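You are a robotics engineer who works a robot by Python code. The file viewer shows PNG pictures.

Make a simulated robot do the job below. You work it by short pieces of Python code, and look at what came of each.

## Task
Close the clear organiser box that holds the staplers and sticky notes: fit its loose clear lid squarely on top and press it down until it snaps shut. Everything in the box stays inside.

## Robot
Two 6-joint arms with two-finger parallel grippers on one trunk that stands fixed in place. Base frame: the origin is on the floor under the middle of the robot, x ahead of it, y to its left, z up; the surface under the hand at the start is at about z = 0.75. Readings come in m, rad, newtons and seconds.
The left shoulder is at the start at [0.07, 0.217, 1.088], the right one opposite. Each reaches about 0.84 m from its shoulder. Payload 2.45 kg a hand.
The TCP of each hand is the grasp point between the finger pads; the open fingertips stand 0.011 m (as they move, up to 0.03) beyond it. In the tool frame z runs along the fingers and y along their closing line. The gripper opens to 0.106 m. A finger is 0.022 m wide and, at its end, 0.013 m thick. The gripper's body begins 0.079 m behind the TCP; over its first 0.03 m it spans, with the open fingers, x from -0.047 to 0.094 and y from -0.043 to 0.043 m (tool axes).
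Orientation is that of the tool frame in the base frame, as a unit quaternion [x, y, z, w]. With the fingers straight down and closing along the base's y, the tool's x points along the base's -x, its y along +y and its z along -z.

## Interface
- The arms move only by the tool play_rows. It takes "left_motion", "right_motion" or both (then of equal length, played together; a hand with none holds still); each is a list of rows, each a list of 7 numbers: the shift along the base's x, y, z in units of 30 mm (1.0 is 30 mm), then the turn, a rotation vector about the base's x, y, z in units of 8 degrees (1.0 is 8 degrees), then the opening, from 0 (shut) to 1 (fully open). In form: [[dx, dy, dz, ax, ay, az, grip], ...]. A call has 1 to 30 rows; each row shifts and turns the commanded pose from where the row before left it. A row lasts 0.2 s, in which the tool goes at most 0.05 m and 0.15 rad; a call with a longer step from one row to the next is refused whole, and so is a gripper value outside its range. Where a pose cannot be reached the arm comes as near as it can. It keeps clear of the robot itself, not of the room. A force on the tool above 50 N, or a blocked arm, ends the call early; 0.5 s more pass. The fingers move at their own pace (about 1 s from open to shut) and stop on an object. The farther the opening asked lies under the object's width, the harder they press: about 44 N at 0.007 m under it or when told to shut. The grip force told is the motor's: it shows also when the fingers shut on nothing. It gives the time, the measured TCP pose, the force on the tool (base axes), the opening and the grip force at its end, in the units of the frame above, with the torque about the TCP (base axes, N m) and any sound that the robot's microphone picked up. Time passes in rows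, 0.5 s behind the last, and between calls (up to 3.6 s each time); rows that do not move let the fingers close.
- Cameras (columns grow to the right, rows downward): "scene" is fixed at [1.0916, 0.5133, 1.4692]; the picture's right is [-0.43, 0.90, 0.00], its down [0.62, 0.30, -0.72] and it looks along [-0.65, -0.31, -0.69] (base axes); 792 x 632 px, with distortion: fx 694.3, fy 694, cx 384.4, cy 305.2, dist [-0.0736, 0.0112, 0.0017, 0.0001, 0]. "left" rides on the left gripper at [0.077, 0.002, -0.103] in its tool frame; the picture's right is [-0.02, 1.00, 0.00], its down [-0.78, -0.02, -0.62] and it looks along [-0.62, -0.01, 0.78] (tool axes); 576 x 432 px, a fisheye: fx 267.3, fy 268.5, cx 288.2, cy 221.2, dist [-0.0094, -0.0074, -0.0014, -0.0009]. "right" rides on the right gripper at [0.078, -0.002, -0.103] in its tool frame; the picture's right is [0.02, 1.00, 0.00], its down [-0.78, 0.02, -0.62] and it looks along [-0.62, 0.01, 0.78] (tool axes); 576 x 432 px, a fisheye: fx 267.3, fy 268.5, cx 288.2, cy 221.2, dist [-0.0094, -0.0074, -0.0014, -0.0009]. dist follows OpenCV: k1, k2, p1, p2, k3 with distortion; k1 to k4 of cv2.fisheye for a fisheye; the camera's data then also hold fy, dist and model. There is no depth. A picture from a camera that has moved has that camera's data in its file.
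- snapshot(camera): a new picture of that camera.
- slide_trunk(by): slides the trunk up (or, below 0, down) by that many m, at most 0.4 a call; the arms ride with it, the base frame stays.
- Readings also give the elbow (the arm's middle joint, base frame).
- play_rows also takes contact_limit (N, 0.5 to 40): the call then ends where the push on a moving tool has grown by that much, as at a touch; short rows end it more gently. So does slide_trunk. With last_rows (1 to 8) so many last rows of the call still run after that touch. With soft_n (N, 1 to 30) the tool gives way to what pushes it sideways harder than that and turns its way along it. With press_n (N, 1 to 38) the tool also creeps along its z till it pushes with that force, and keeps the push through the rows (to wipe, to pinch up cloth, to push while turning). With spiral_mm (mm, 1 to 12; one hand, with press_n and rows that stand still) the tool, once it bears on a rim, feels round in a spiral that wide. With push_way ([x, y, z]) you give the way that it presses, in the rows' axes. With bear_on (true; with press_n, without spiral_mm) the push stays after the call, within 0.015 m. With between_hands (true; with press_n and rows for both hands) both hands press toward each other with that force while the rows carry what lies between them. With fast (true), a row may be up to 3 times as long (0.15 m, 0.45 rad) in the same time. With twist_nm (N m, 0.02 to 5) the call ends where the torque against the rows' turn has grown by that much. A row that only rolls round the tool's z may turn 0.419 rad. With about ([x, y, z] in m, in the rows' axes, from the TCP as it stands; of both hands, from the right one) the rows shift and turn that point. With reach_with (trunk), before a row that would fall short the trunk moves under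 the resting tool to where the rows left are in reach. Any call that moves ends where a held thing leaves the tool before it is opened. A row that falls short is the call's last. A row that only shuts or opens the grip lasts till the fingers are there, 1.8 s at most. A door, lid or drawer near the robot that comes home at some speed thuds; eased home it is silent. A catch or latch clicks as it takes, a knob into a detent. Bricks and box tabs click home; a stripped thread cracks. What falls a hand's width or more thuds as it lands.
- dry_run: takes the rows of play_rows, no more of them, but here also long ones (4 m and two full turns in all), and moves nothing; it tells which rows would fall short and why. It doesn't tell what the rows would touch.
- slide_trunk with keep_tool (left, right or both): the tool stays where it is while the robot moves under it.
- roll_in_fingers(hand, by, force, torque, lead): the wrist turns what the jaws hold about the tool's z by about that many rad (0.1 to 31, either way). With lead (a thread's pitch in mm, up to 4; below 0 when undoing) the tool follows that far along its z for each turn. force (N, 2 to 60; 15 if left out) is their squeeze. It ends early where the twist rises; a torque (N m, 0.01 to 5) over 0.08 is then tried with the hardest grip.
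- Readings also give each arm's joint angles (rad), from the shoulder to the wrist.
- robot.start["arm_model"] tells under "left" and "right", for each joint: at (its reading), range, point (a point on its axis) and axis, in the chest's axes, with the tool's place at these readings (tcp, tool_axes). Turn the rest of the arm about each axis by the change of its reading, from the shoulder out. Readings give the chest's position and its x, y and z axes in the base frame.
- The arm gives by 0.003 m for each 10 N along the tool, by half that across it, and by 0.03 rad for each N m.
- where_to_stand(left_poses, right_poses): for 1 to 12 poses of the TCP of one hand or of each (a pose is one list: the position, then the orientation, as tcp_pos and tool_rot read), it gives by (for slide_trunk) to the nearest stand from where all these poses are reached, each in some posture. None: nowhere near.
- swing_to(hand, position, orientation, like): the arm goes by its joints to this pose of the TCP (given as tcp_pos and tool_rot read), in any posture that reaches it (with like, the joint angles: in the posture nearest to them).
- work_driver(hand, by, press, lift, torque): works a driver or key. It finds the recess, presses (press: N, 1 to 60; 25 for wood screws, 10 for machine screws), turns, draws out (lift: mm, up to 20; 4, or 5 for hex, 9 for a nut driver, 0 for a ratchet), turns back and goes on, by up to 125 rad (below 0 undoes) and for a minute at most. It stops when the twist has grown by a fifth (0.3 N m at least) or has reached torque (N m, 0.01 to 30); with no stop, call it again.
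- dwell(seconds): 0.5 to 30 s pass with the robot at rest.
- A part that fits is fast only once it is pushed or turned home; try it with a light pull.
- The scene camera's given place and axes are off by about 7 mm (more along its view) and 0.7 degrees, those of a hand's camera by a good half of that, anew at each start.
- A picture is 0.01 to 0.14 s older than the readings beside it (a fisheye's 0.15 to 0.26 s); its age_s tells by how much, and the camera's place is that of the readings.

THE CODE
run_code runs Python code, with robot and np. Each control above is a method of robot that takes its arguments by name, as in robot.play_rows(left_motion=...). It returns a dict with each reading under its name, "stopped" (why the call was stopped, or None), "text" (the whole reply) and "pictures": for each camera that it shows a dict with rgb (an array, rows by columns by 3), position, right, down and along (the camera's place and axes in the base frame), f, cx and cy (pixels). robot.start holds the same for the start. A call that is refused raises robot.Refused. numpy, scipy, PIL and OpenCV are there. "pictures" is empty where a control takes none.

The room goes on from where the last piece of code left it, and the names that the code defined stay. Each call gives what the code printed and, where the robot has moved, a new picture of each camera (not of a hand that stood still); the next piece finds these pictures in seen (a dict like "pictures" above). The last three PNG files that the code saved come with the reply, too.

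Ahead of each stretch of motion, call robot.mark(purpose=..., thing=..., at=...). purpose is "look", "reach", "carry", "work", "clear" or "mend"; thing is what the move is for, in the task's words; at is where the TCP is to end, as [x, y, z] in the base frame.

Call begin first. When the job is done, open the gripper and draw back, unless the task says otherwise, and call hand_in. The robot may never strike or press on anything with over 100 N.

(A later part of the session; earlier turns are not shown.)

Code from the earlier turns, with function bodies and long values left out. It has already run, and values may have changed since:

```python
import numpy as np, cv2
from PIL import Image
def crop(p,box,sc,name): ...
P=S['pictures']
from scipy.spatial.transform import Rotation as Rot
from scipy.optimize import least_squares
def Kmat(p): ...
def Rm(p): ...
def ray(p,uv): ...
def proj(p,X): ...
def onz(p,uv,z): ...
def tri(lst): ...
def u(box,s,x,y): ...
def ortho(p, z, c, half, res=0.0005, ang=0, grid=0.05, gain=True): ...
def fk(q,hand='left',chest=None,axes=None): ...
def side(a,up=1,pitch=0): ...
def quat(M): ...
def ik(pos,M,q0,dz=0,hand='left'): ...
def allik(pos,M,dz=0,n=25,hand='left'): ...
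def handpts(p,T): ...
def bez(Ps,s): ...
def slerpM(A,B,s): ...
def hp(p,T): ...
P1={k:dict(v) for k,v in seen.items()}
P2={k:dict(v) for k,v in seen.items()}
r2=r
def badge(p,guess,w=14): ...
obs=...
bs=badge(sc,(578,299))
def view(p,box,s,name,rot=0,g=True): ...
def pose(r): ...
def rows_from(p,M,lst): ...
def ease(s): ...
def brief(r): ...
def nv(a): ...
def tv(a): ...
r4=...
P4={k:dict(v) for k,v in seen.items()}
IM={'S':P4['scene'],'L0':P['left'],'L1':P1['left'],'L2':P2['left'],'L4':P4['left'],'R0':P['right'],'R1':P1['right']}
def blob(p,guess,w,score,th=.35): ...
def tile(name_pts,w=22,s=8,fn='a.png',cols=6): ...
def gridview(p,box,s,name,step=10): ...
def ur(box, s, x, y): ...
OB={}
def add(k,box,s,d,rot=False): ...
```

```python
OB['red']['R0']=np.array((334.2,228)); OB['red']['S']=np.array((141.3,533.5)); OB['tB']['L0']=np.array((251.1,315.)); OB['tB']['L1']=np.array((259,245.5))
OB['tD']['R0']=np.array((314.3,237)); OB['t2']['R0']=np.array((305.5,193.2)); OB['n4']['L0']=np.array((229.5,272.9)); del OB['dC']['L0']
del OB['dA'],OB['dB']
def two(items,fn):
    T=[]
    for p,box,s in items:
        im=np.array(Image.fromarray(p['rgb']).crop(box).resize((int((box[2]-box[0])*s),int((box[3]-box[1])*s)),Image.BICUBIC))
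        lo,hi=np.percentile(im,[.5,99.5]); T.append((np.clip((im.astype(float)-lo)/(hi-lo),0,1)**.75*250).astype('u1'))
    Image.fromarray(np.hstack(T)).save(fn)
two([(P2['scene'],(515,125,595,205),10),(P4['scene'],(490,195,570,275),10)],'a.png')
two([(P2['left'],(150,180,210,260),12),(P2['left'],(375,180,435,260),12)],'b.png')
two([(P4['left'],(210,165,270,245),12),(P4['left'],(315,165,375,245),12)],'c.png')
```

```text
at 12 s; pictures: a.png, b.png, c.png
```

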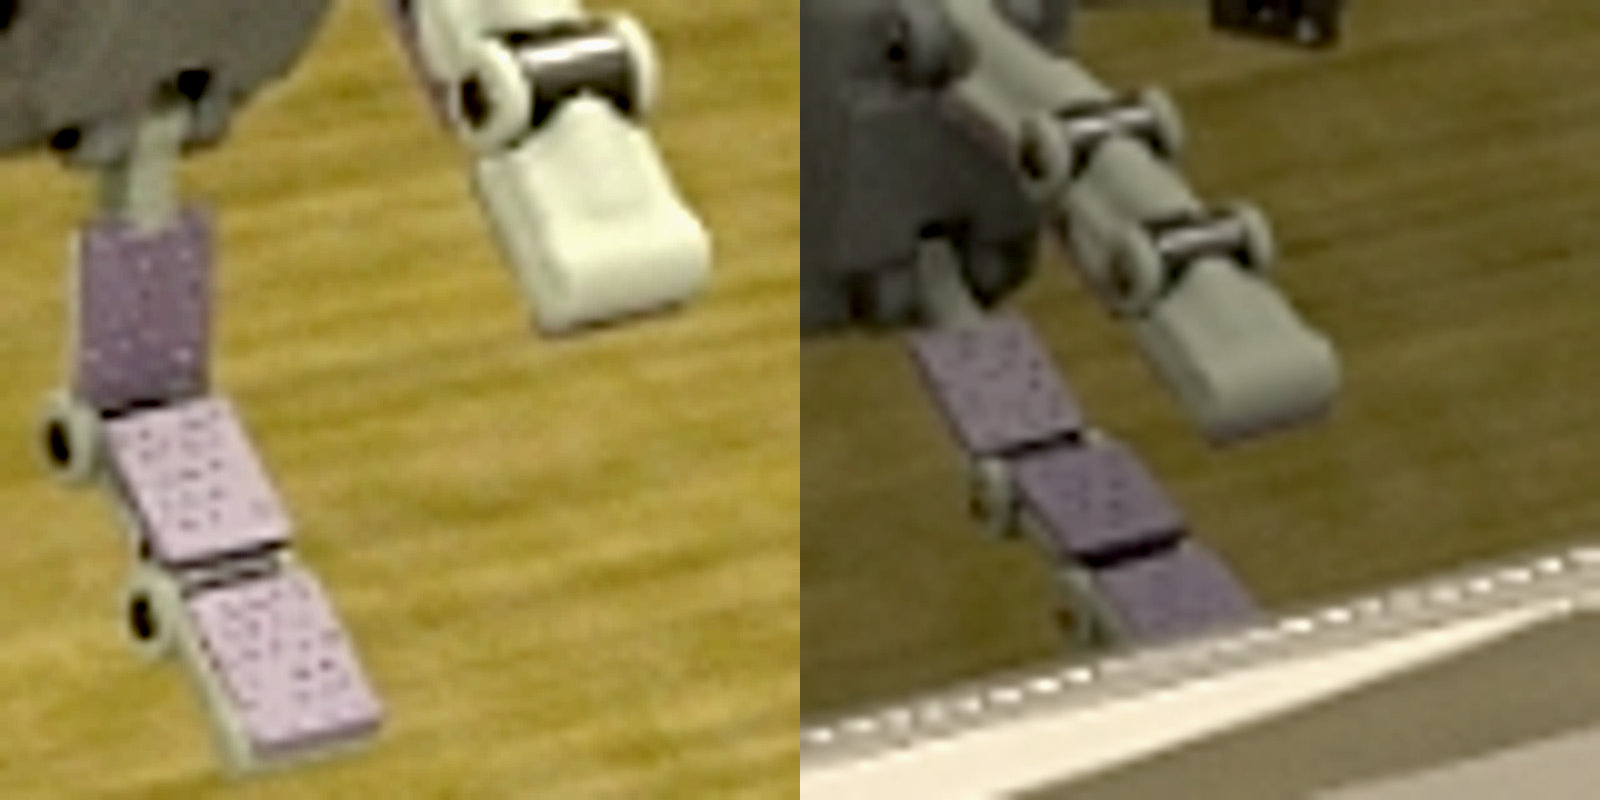

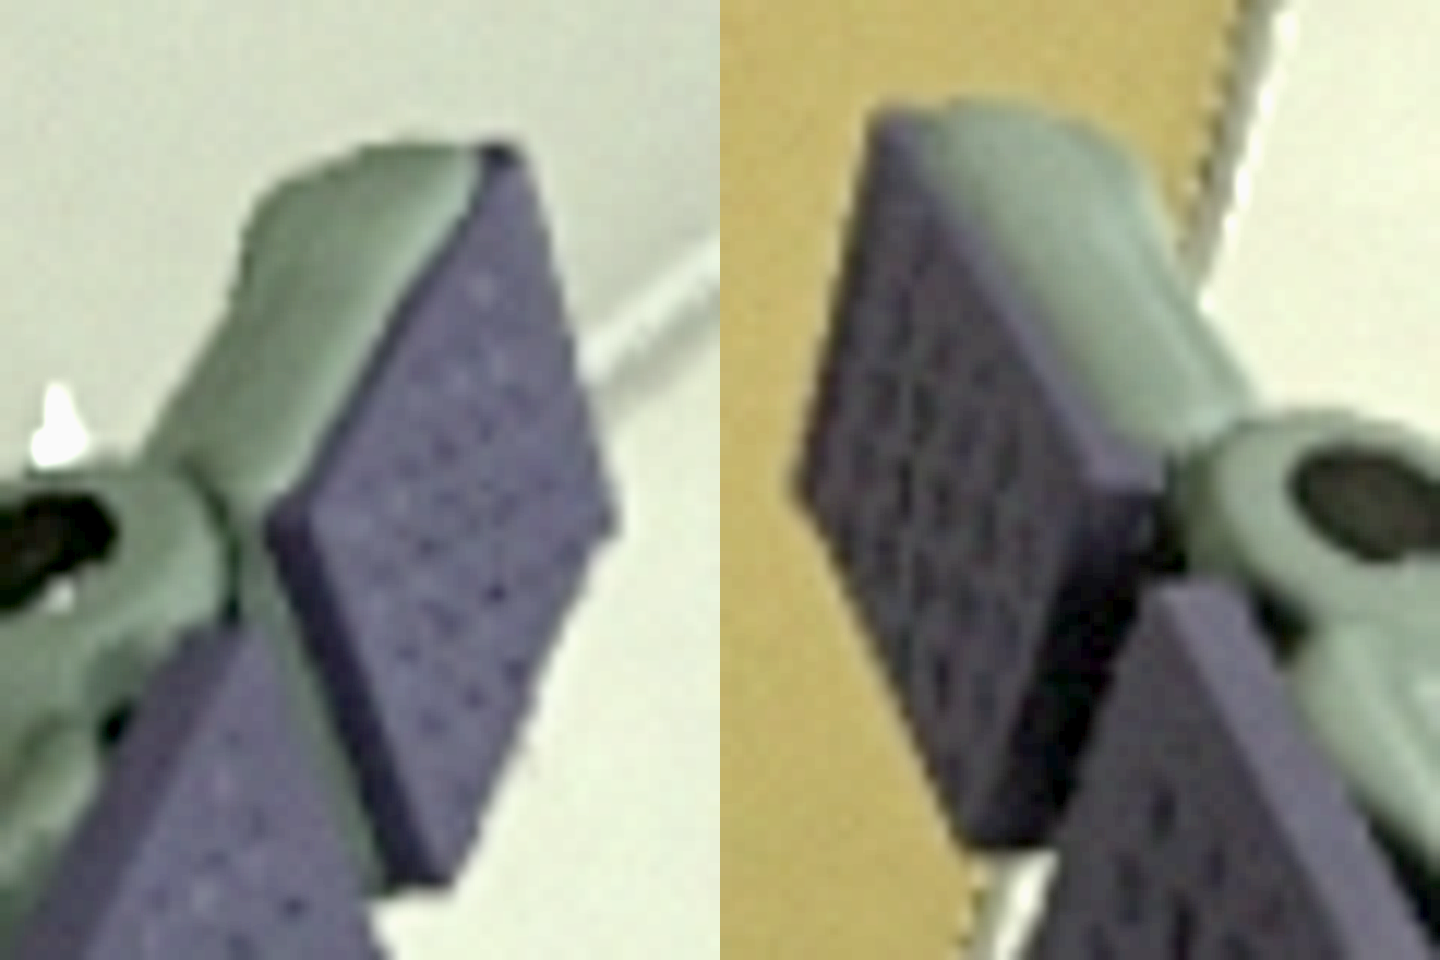

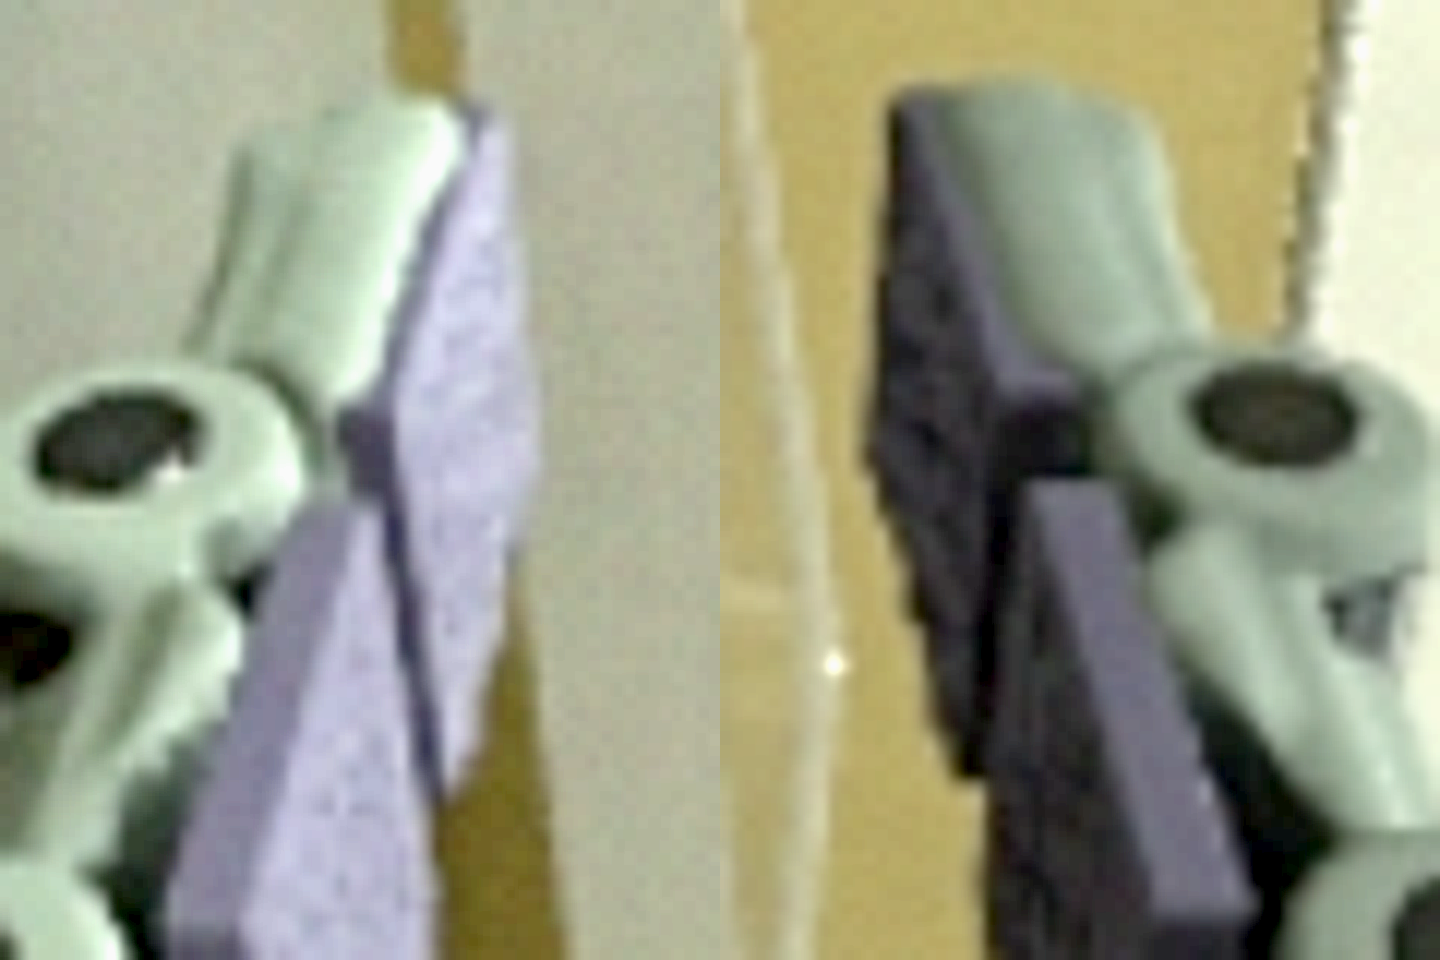

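```python
FO=[]  # (cam key, pic, reading, sx, sy, tip?, state, uv)
def fadd(k,p,rr,st,box,s,lst):
    for sx,sy,tip,x,y in lst: FO.append((k,p,rr,sx,sy,tip,st,np.array(u(box,s,x,y))))
fadd('L',P2['left'],r2,0,(150,180),12,[(1,-1,1,522,145),(-1,-1,1,620,525),(1,-1,0,310,510),(-1,-1,0,452,888)])
fadd('L',P2['left'],r2,0,(375,180),12,[(1,1,1,155,108),(-1,1,1,72,490),(1,1,0,368,490),(-1,1,0,245,850)])
fadd('L',P4['left'],r4,1,(210,165),12,[(1,-1,1,500,112),(-1,-1,1,543,470),(1,-1,0,392,408),(-1,-1,0,450,800)])
fadd('L',P4['left'],r4,1,(315,165),12,[(1,1,1,173,95),(-1,1,1,145,460),(1,1,0,283,392),(-1,1,0,235,778)])
fadd('S',P2['scene'],r2,0,(515,125),10,[(-1,-1,1,258,745),(1,-1,1,384,714),(-1,-1,0,185,600),(1,-1,0,305,570),(-1,1,1,543,337)])
fadd('S',P4['scene'],r4,1,(490,195),10,[(-1,1,1,410,447),(1,1,1,528,415),(-1,-1,0,288,575),(1,-1,0,400,545)])
def corr(p,e):
    Rr=Rm(p); q=dict(p); q['position']=np.array(p['position'])+Rr.T@e[:3]
    Rn=Rot.from_rotvec(e[3:]).as_matrix().T@Rr; q['right'],q['down'],q['along']=Rn; return q
names=list(OB); X0=np.array([tri([(IM[k],uv) for k,uv in OB[n].items()])[0] for n in names])
keys=list(IM)
def unpack(v):
    E={'S':v[0:6],'L':v[6:12],'R':v[12:18]}; V=dict(zip(keys,v[18:18+6*len(keys)].reshape(-1,6))); o=18+6*len(keys)
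    return E,V,v[o:o+6],v[o+6:].reshape(-1,3)
def res(v):
    E,V,F,X=unpack(v); out=[]
    C={k:corr(IM[k],E[k[0]]+V[k]) for k in keys}
    for n,x in zip(names,X):
        for k,uv in OB[n].items(): out+=list((proj(C[k],x)[0]-uv)/(.25 if n=='badge' else .5))
    for k,p,rr,sx,sy,tip,st,uv in FO:
        pp_,MM=pose(rr); g=rr['left_grip_width']+F[4+st]
        loc=np.array([sx*F[0]/2,sy*g/2,F[2+st]-(0 if tip else F[1])])
        out+=list((proj(corr(p,E[k]),pp_+MM@loc)[0]-uv)/.7)
    out+=list(E['S']/[.004,.004,.006,.007,.007,.007])
    for k in 'LR': out+=list(E[k]/[.0025,.0025,.003,.004,.004,.004])
    for k in keys: out+=list(V[k]/([1e-5]*6 if k=='S' else [.0004]*3+[.0012]*3))
    out+=[(F[0]-.021)/.002,(F[2]-.011)/.001,F[4]/.001,F[5]/.001]
    return np.array(out)
v0=np.r_[np.zeros(18+6*len(keys)),[.021,.03,.011,.028,0,0],X0.ravel()]
sol=least_squares(res,v0,loss='soft_l1',x_scale=1e-3); E,V,F,X=unpack(sol.x)
print('rms',np.sqrt(np.mean(sol.fun**2))); print(E); print('F',F)
cov=np.linalg.inv(sol.jac.T@sol.jac); sd=np.sqrt(np.diag(cov)); print('sd',sd[:18]); print(unpack(sd)[2])
C={k:corr(IM[k],E[k[0]]+V[k]) for k in keys}
for n,x,s_ in zip(names,X,unpack(sd)[3]): print(n,x,s_,{k:tuple(np.round(proj(C[k],x)[0]-uv,1).tolist()) for k,uv in OB[n].items()})
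print(np.round(sol.fun[2*sum(len(o) for o in OB.values()):][:2*len(FO)].reshape(-1,2)*.7,1).tolist())
```

```text
rms 1.0414625958442467
{'S': array([-0.0025,  0.0013,  0.0005, -0.0029, -0.0034, -0.0032]), 'L': array([-0.0008, -0.0016, -0.0087,  0.0021, -0.002 , -0.0014]), 'R': array([-0.0004,  0.0005, -0.0027,  0.0014,  0.0023,  0.0007])}
F [0.0214 0.0263 0.0106 0.0303 0.0003 0.0024]
sd [0.0029 0.0031 0.0029 0.0031 0.0027 0.0025 0.0004 0.0007 0.0012 0.002
 0.002  0.0019 0.002  0.0018 0.0019 0.0028 0.0032 0.0028]
[0.0003 0.0004 0.0008 0.0009 0.0007 0.0006]
dC [0.5108 0.441  0.8003] [0.0014 0.0009 0.0015] {'S': (-0.1, 0.0), 'R1': (0.2, 0.0), 'R0': (-0.0, -0.1)}
X1 [0.5727 0.3921 0.8016] [0.0014 0.001  0.0015] {'S': (-0.3, 0.2), 'R1': (1.0, -0.4), 'R0': (0.1, -0.0)}
X2 [0.6359 0.3409 0.8001] [0.0014 0.0011 0.0015] {'S': (0.1, -0.1), 'R0': (-0.2, 0.1)}
n1 [0.6377 0.2277 0.7785] [0.0012 0.0012 0.0014] {'S': (0.2, 0.1), 'L1': (-0.2, 0.2), 'R1': (-0.4, -0.9), 'L0': (0.0, 0.3)}
n2 [0.5878 0.2699 0.7844] [0.0016 0.0012 0.002 ] {'S': (-0.3, -0.2), 'L1': (2.1, -0.7), 'R1': (0.0, 0.6)}
n3 [0.6356 0.3337 0.7793] [0.0014 0.0011 0.0016] {'S': (-0.1, -0.2), 'L1': (1.4, -2.9), 'R1': (-0.5, 0.3), 'R0': (-0.0, 0.4)}
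n4 [0.6894 0.2937 0.7791] [0.0013 0.0011 0.0013] {'S': (0.1, 0.0), 'L1': (-0.3, -0.1), 'R1': (-0.0, -0.4), 'R0': (-0.3, 0.0), 'L0': (-0.0, 0.2), 'L2': (0.3, -0.5)}
fA [0.6341 0.4734 0.8015] [0.0016 0.001  0.0014] {'L1': (0.2, 0.3), 'R1': (-0.3, -0.1), 'R0': (0.0, -0.2), 'L0': (-0.0, 0.1), 'L2': (0.0, -0.0)}
fB [0.7003 0.4213 0.8001] [0.0019 0.0012 0.0016] {'L1': (-0.3, 0.5), 'R1': (0.8, 1.0), 'R0': (-0.0, -0.2), 'L0': (-0.4, -1.0), 'L2': (0.2, -0.4)}
dD [0.6893 0.2969 0.8071] [0.004  0.0016 0.0039] {'L1': (0.0, 0.0), 'L0': (-0.0, -0.0)}
t1 [0.7616 0.2254 0.7565] [0.0015 0.0013 0.0015] {'L1': (0.3, -0.2), 'R1': (0.1, -0.2), 'L0': (-0.1, 0.7), 'L2': (-0.5, 0.5), 'S': (-0.0, 0.1), 'R0': (0.2, 0.0)}
red [0.8805 0.115  0.772 ] [0.0018 0.0017 0.0018] {'L1': (-0.3, 0.2), 'R1': (0.0, -0.1), 'S': (0.1, 0.1), 'R0': (-0.1, 0.0)}
tB [0.8676 0.311  0.7612] [0.0018 0.0013 0.0017] {'L1': (-0.0, -0.3), 'R1': (0.2, 0.2), 'L0': (-0.1, 0.0), 'S': (-0.0, 0.0)}
tC [0.9092 0.2832 0.7581] [0.0034 0.0018 0.0039] {'L1': (-0.1, -0.1), 'R1': (0.1, 0.1)}
t2 [0.8061 0.0506 0.7571] [0.0017 0.0018 0.002 ] {'R1': (-0.0, -0.9), 'S': (-0.1, 0.0), 'R0': (0.1, 0.2)}
tD [0.9136 0.0761 0.7635] [0.0019 0.0019 0.002 ] {'R1': (-0.1, 0.3), 'S': (0.1, -0.0), 'R0': (-0.1, -0.0)}
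badge [0.2897 0.446  0.7579] [0.0008 0.0006 0.0008] {'S': (-0.0, -0.0), 'L0': (0.3, -0.0), 'L1': (-0.1, 0.1), 'L2': (-0.0, 0.1)}
[[0.3, 0.1], [0.1, -0.8], [2.6, -0.1], [2.1, 0.8], [1.9, -0.1], [1.9, -0.8], [0.4, -2.1], [0.4, 0.7], [-2.8, 0.3], [-2.9, 0.1], [-0.3, 0.3], [-0.3, -0.3], [-0.7, 0.2], [-0.4, -0.3], [-3.6, 0.0], [-2.7, 0.2], [0.1, -0.1], [0.0, 0.0], [0.3, -0.6], [0.8, -0.5], [-0.0, -0.2], [-0.5, 0.1], [-0.5, 0.6], [0.2, 0.3], [0.4, 0.7]]
at 12 s; pictures: none, as the robot has not moved
```

```python
del OB['n3']['L1'],OB['n2']['L1']
def solve(useL=True,useS=True,sig=.003):
    def unpack(v):
        E={'S':v[0:6],'L':v[6:12],'R':v[12:18]}; V=dict(zip(keys,v[18:18+6*len(keys)].reshape(-1,6))); o=18+6*len(keys)
        return E,V,v[o:o+9],v[o+9:].reshape(-1,3)
    def res(v):
        E,V,F,X=unpack(v); out=[]
        C={k:corr(IM[k],E[k[0]]+V[k]) for k in keys}
        for n,x in zip(names,X):
            for k,uv in OB[n].items(): out+=list((proj(C[k],x)[0]-uv)/(.25 if n=='badge' else .4))
        for k,p,rr,sx,sy,tip,st,uv in FO:
            pp_,MM=pose(rr); g=rr['left_grip_width']+F[4+st]+(0 if tip else F[6+st])
            loc=np.array([sx*(F[0]+(0 if tip else F[8]))/2,sy*g/2,F[2+st]-(0 if tip else F[1])])
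            w=(useL if k=='L' else useS)
            out+=list((proj(corr(p,E[k]),pp_+MM@loc)[0]-uv)/.6*(1 if w else 1e-3))
        out+=list(E['S']/[.004,.004,.006,.007,.007,.007])
        for k in 'LR': out+=list(E[k]/[.0025,.0025,sig,.004,.004,.004])
        for k in keys: out+=list(V[k]/([1e-5]*6 if k=='S' else [.0003]*3+[.001]*3))
        out+=[(F[0]-.021)/.002,(F[1]-.027)/.01,(F[2]-.011)/.001,(F[3]-.028)/.005,F[4]/.002,F[5]/.002,F[6]/.004,F[7]/.004,F[8]/.002]
        return np.array(out)
    v0=np.r_[np.zeros(18+6*len(keys)),[.021,.027,.011,.028,0,0,0,0,0],X0.ravel()]
    sol=least_squares(res,v0,loss='soft_l1',x_scale=1e-3); E,V,F,X=unpack(sol.x)
    sd=np.sqrt(np.diag(np.linalg.inv(sol.jac.T@sol.jac)))
    print('cost',sol.cost,E,'F',F,'badge',X[-1],sd[-3:],'X1',X[1])
    print(np.round(sol.fun[2*sum(len(o) for o in OB.values()):][:2*len(FO)].reshape(-1,2)*.6,1).tolist())
    return E,V,F,X
s1=solve(); s2=solve(False,True); s3=solve(False,False)
```

```text
cost 62.14471958924449 {'S': array([-0.0018, -0.0008,  0.0011, -0.005 , -0.0038, -0.0039]), 'L': array([-0.0008, -0.0015, -0.0093,  0.0025, -0.0019, -0.002 ]), 'R': array([-0.0008,  0.0002, -0.0031,  0.0014,  0.0035, -0.0002])} F [ 0.0217  0.0263  0.0105  0.0303  0.      0.0019  0.0023  0.0013 -0.0006] badge [0.2893 0.4459 0.7578] [0.0009 0.0006 0.0007] X1 [0.5718 0.3922 0.8015]
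[[0.8, -0.1], [0.7, -0.5], [1.3, 0.1], [0.7, 0.4], [1.4, -0.2], [1.3, -0.4], [1.7, -1.9], [1.8, 0.4], [-2.2, 0.1], [-2.3, 0.4], [-0.8, 0.5], [-0.8, -0.6], [-1.2, 0.1], [-0.9, 0.0], [-3.0, 0.2], [-2.1, -0.1], [0.0, -0.3], [0.2, -0.1], [0.2, -0.4], [0.5, -0.2], [-0.2, -0.1], [-0.7, 0.2], [-0.4, 0.6], [0.2, 0.4], [0.3, 0.8]]
cost 27.678314191651953 {'S': array([-0.0014,  0.0019,  0.001 , -0.0025, -0.0043, -0.0021]), 'L': array([ 0.0006, -0.0008, -0.0068,  0.0032, -0.0049, -0.0005]), 'R': array([-0.0008,  0.0002, -0.0026,  0.0017,  0.0026,  0.0006])} F [ 0.0214  0.0269  0.0113  0.0303  0.0005  0.0018  0.0037  0.0005 -0.0004] badge [0.2912 0.446  0.7585] [0.0013 0.0007 0.0009] X1 [0.5724 0.3921 0.8009]
[[-0.0, -0.0], [-0.0, -0.0], [-0.0, -0.0], [-0.0, -0.0], [0.0, -0.0], [0.0, -0.0], [0.0, -0.0], [0.0, -0.0], [-0.0, -0.0], [-0.0, -0.0], [-0.0, -0.0], [-0.0, -0.0], [-0.0, -0.0], [-0.0, -0.0], [-0.0, -0.0], [-0.0, -0.0], [0.2, -0.1], [0.1, 0.1], [-0.0, -0.2], [0.2, -0.0], [0.1, -0.2], [-0.6, -0.0], [-0.5, 0.4], [0.2, -0.2], [0.2, 0.2]]
cost 24.803136350764596 {'S': array([-0.0028,  0.0026,  0.0018, -0.0043, -0.0045, -0.0026]), 'L': array([-0.0001,  0.    , -0.0037,  0.0032, -0.005 , -0.0006]), 'R': array([-0.0009,  0.0004, -0.0003,  0.0013,  0.0019,  0.0006])} F [ 0.021  0.027  0.011  0.028 -0.     0.    -0.     0.    -0.   ] badge [0.2939 0.4452 0.7572] [0.0027 0.0012 0.0016] X1 [0.5744 0.3913 0.7995]
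[[-0.0, -0.0], [-0.0, -0.0], [-0.0, -0.0], [-0.0, -0.0], [0.0, -0.0], [0.0, -0.0], [0.0, -0.0], [0.0, -0.0], [-0.0, -0.0], [-0.0, -0.0], [-0.0, 0.0], [-0.0, 0.0], [-0.0, -0.0], [-0.0, -0.0], [-0.0, -0.0], [-0.0, 0.0], [0.0, -0.0], [0.0, -0.0], [0.0, -0.0], [0.0, -0.0], [0.0, -0.0], [-0.0, -0.0], [-0.0, -0.0], [0.0, -0.0], [0.0, -0.0]]
at 12 s; pictures: none, as the robot has not moved
```

```python
E={k:(s1[0][k]+s2[0][k])/2 for k in 'SLR'}; V={k:(s1[1][k]+s2[1][k])/2 for k in keys}; X=(s1[3]+s2[3])/2
C={k:corr(IM[k],E[k[0]]+V[k]) for k in keys}
XX=dict(zip(names,X)); print(XX['badge'],XX['X1'],XX['X2'],XX['dC'],XX['dD'],XX['fA'],XX['fB'])
cL=XX['badge'].copy()
cB=(XX['X1']+XX['X2'])/2; d=XX['dC']-XX['X2']; print(cB,np.degrees(np.arctan2(d[1],d[0]))-90)
Image.fromarray(np.hstack([ortho(C[k],.7595,cL,(.125,.14),res=0.0003,ang=np.radians(45.2),grid=0.025) for k in ('L2','L0')])).save('a.png')
Image.fromarray(np.hstack([ortho(C[k],.7595,cL,(.125,.14),res=0.0003,ang=np.radians(45.2),grid=0.025) for k in ('S','L1')])).save('b.png')
Image.fromarray(np.vstack([np.hstack([ortho(C[k],.811,cB,(.125,.14),res=0.00035,ang=np.radians(51.5-13),grid=0.025) for k in kk]) for kk in (('S','L0'),('R0','L1'))])).save('c.png')
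# heights from the level view
def planehit(p,uv,n,d0):
    dd=ray(p,uv); t=(d0-p['position']@n)/(dd@n); return p['position']+dd*t[:,None]
n=nv(45.2); d0=cL@n-.1035
bx=(220,0,370,345)
for x,yt,yb in ((100,409,497),(400,401,488),(800,393,468),(1200,386,446),(1370,383,439)):
    print(planehit(C['L4'],[ur(bx,5,x,yt),ur(bx,5,x,yb)],n,d0).round(4).tolist())
```

```text
[0.2903 0.446  0.7582] [0.5721 0.3922 0.8012] [0.6354 0.3409 0.7997] [0.5102 0.441  0.7998] [0.6899 0.2966 0.8065] [0.6336 0.473  0.8018] [0.6998 0.4211 0.8002]
[0.6038 0.3665 0.8004] 51.36630678915958
[[0.153, 0.4364, 0.7603], [0.1527, 0.4367, 0.7507]]
[[0.1788, 0.4108, 0.7603], [0.1786, 0.411, 0.7503]]
[[0.216, 0.3739, 0.7602], [0.2158, 0.3741, 0.7504]]
[[0.2656, 0.3246, 0.76], [0.2654, 0.3248, 0.7504]]
[[0.2954, 0.295, 0.76], [0.2952, 0.2952, 0.7498]]
at 12 s; pictures: a.png, b.png, c.png
```

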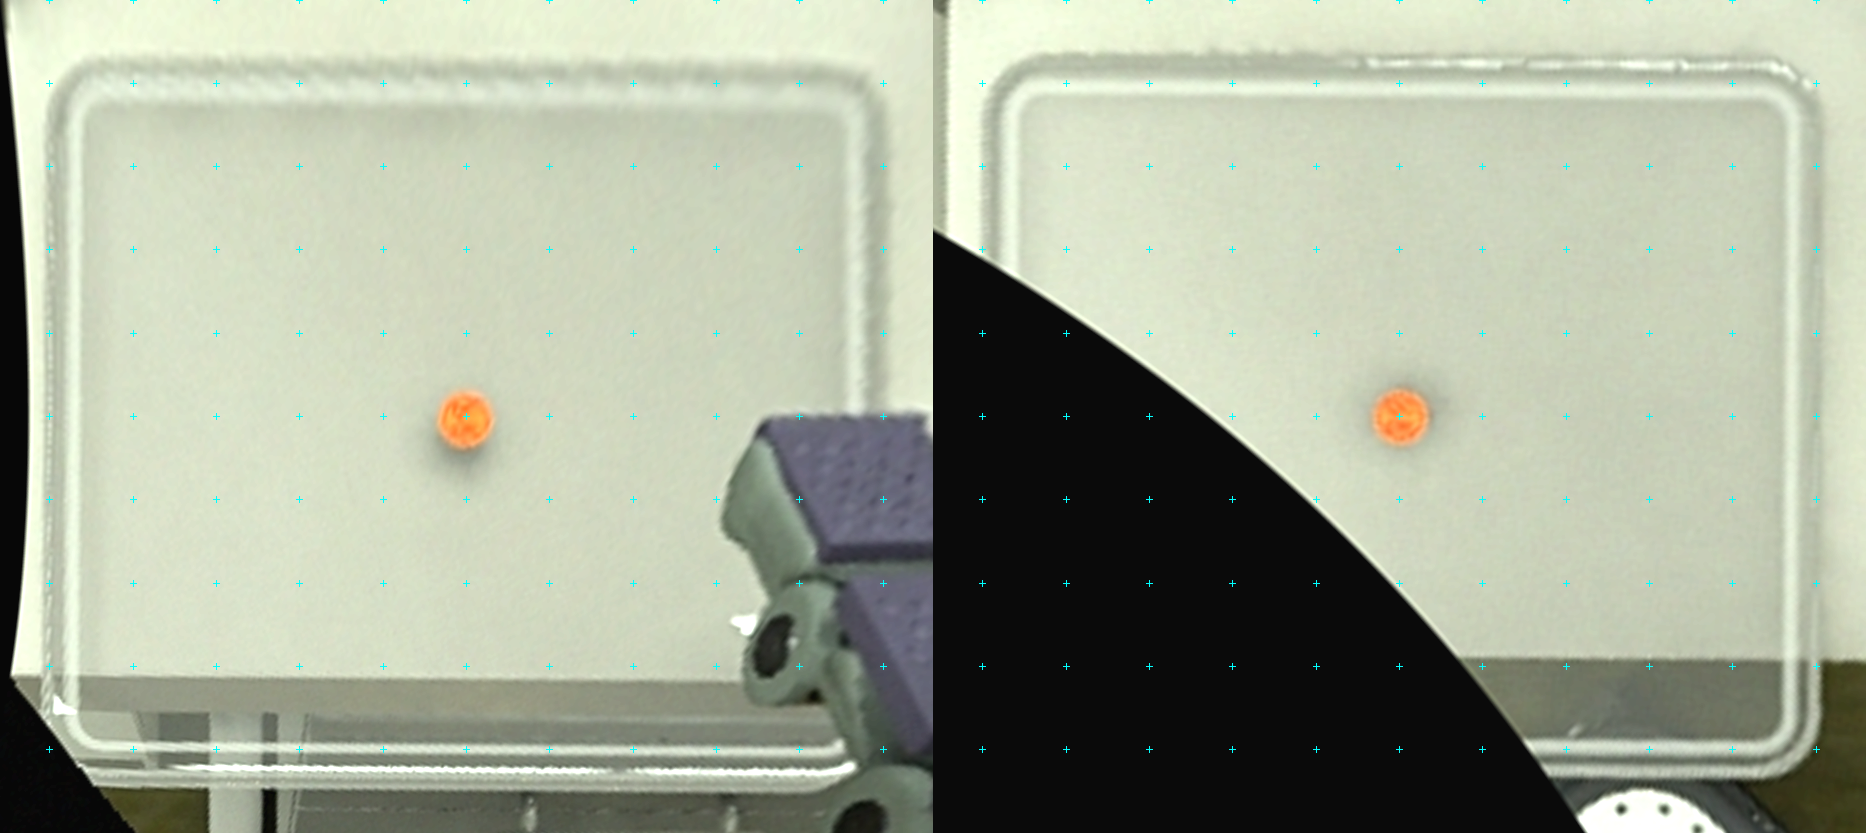

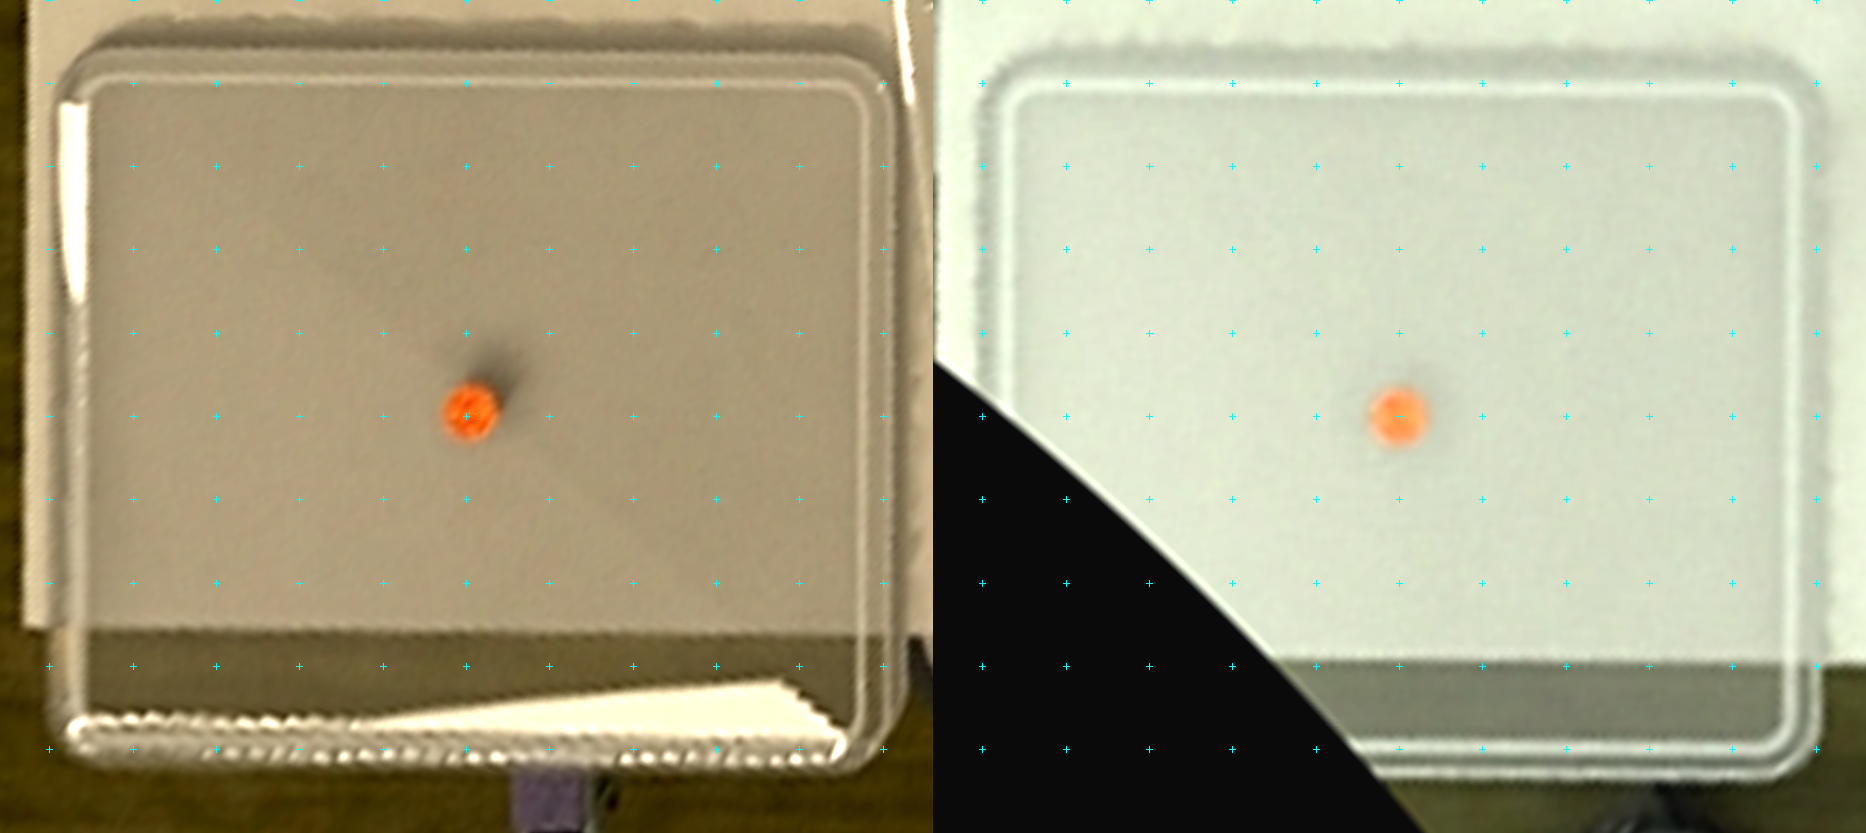

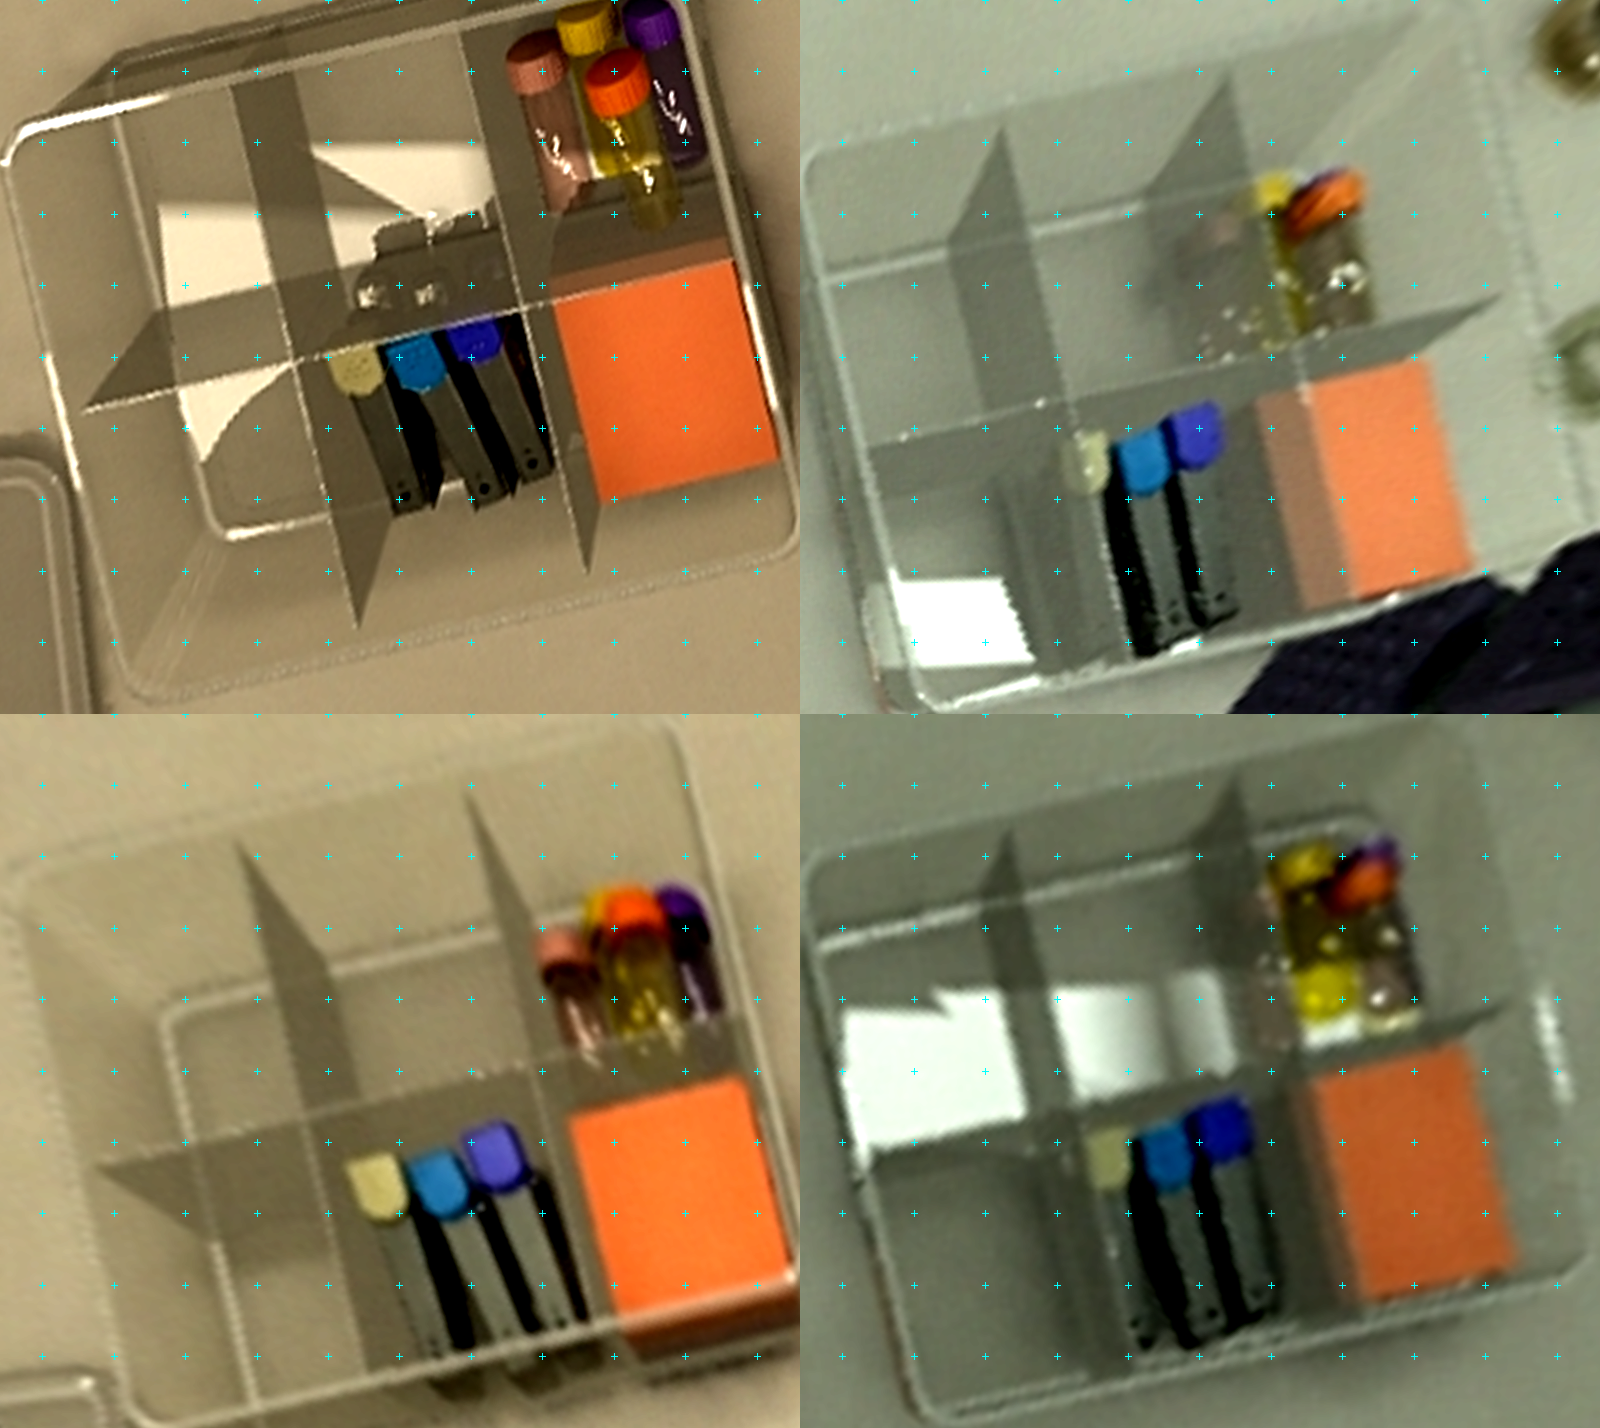

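```python
aB=51.4
Image.fromarray(np.vstack([np.hstack([ortho(C[k],.813,cB,(.125,.14),res=0.00032,ang=np.radians(aB),grid=0.025) for k in kk]) for kk in (('S','L0'),('R0','L2'))])).save('a.png')
def prof(p,z,c,a,axis,sgn,rng_,span,res=.0001):
    # mean brightness across an edge; axis 0: along n, 1: along t
    e0,e1=(nv(a),tv(a)) if axis==0 else (tv(a),nv(a))
    d=np.arange(rng_[0],rng_[1],res); s=np.linspace(span[0],span[1],160)
    Xs=np.array([c[0],c[1],z])+sgn*d[:,None,None]*e0+s[None,:,None]*e1
    uv=proj(p,Xs.reshape(-1,3)).reshape(len(d),len(s),2).astype('f4')
    g=p['rgb'].astype('f4').mean(2)
    return d,cv2.remap(g,uv[...,0],uv[...,1],cv2.INTER_CUBIC).mean(1)
def plots(items,fn,cols=2,W=800,H=260):
    T=[]
    cl=[(220,0,0),(0,150,0),(0,0,230),(200,130,0),(150,0,180),(0,160,170),(0,0,0)]
    for title,curves in items:
        im=np.full((H,W,3),255,'u1'); d=curves[0][1]; a,b=d[0],d[-1]
        for t in np.arange(np.ceil(a*1000),b*1000):
            x=int((t/1000-a)/(b-a)*W); cv2.line(im,(x,0),(x,H),(170,170,170) if t%5==0 else (232,232,232),1)
            if t%5==0: cv2.putText(im,str(int(t)),(x+2,H-4),0,.45,(0,0,0),1)
        for i,(nm,d,y) in enumerate(curves):
            y=(y-y.min())/(np.ptp(y)+1e-6); cv2.polylines(im,[np.c_[(d-a)/(b-a)*W,H-20-y*(H-45)].astype(np.int32)],False,cl[i],2,cv2.LINE_AA)
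            cv2.putText(im,nm,(200+50*i,14),0,.5,cl[i],2)
        cv2.putText(im,title,(3,14),0,.5,(0,0,0),1); im[-1]=0; im[:,-1]=0; T.append(im)
    while len(T)%cols: T.append(np.full((H,W,3),255,'u1'))
    Image.fromarray(np.vstack([np.hstack(T[i:i+cols]) for i in range(0,len(T),cols)])).save(fn)
it=[]
for nm,ax,sg,rg,sp,ks in (('box far',0,1,(.09,.118),(-.08,.03),('S','L0','R0','L2')),('box near',0,-1,(.09,.118),(.05,.1),('S','L0','R0','L2')),('box left',1,1,(.108,.136),(.02,.08),('S','L0','R0','L2')),('box right',1,-1,(.108,.136),(.02,.08),('S','L0','R0','L1'))):
    it.append((nm,[(k,)+prof(C[k],.813,cB,aB,ax,sg,rg,sp) for k in ks]))
for nm,ax,sg,rg,sp,ks in (('lid far',0,1,(.09,.118),(0.02,.08),('S','L0','L1','L2')),('lid near',0,-1,(.09,.118),(-.1,-.06),('S','L0','L1','L2')),('lid left',1,1,(.108,.136),(.065,.085),('S','L0','L1','L2')),('lid right',1,-1,(.108,.136),(.02,.08),('S','L0','L1','L2'))):
    it.append((nm,[(k,)+prof(C[k],.7595,cL,45.0,ax,sg,rg,sp) for k in ks]))
plots(it,'b.png')
# rim height from level view
bx=(260,140,335,310)
n=nv(aB)
print(planehit(C['L4'],[ur(bx,10,1000,117),ur(bx,10,1000,141),ur(bx,10,1300,155),ur(bx,10,1300,175)],n,cB@n-.104))
t=tv(aB); print(planehit(C['L4'],[ur(bx,10,600,122),ur(bx,10,600,148),ur(bx,10,400,156),ur(bx,10,400,180)],t,cB@t+.122))
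```

```text
[[0.4781 0.3338 0.8091]
 [0.478  0.3339 0.8052]
 [0.5434 0.2817 0.8083]
 [0.5432 0.2818 0.8046]]
[[0.4725 0.3977 0.8097]
 [0.4726 0.3978 0.8055]
 [0.5068 0.4406 0.8092]
 [0.5068 0.4406 0.805 ]]
at 12 s; pictures: a.png, b.png
```

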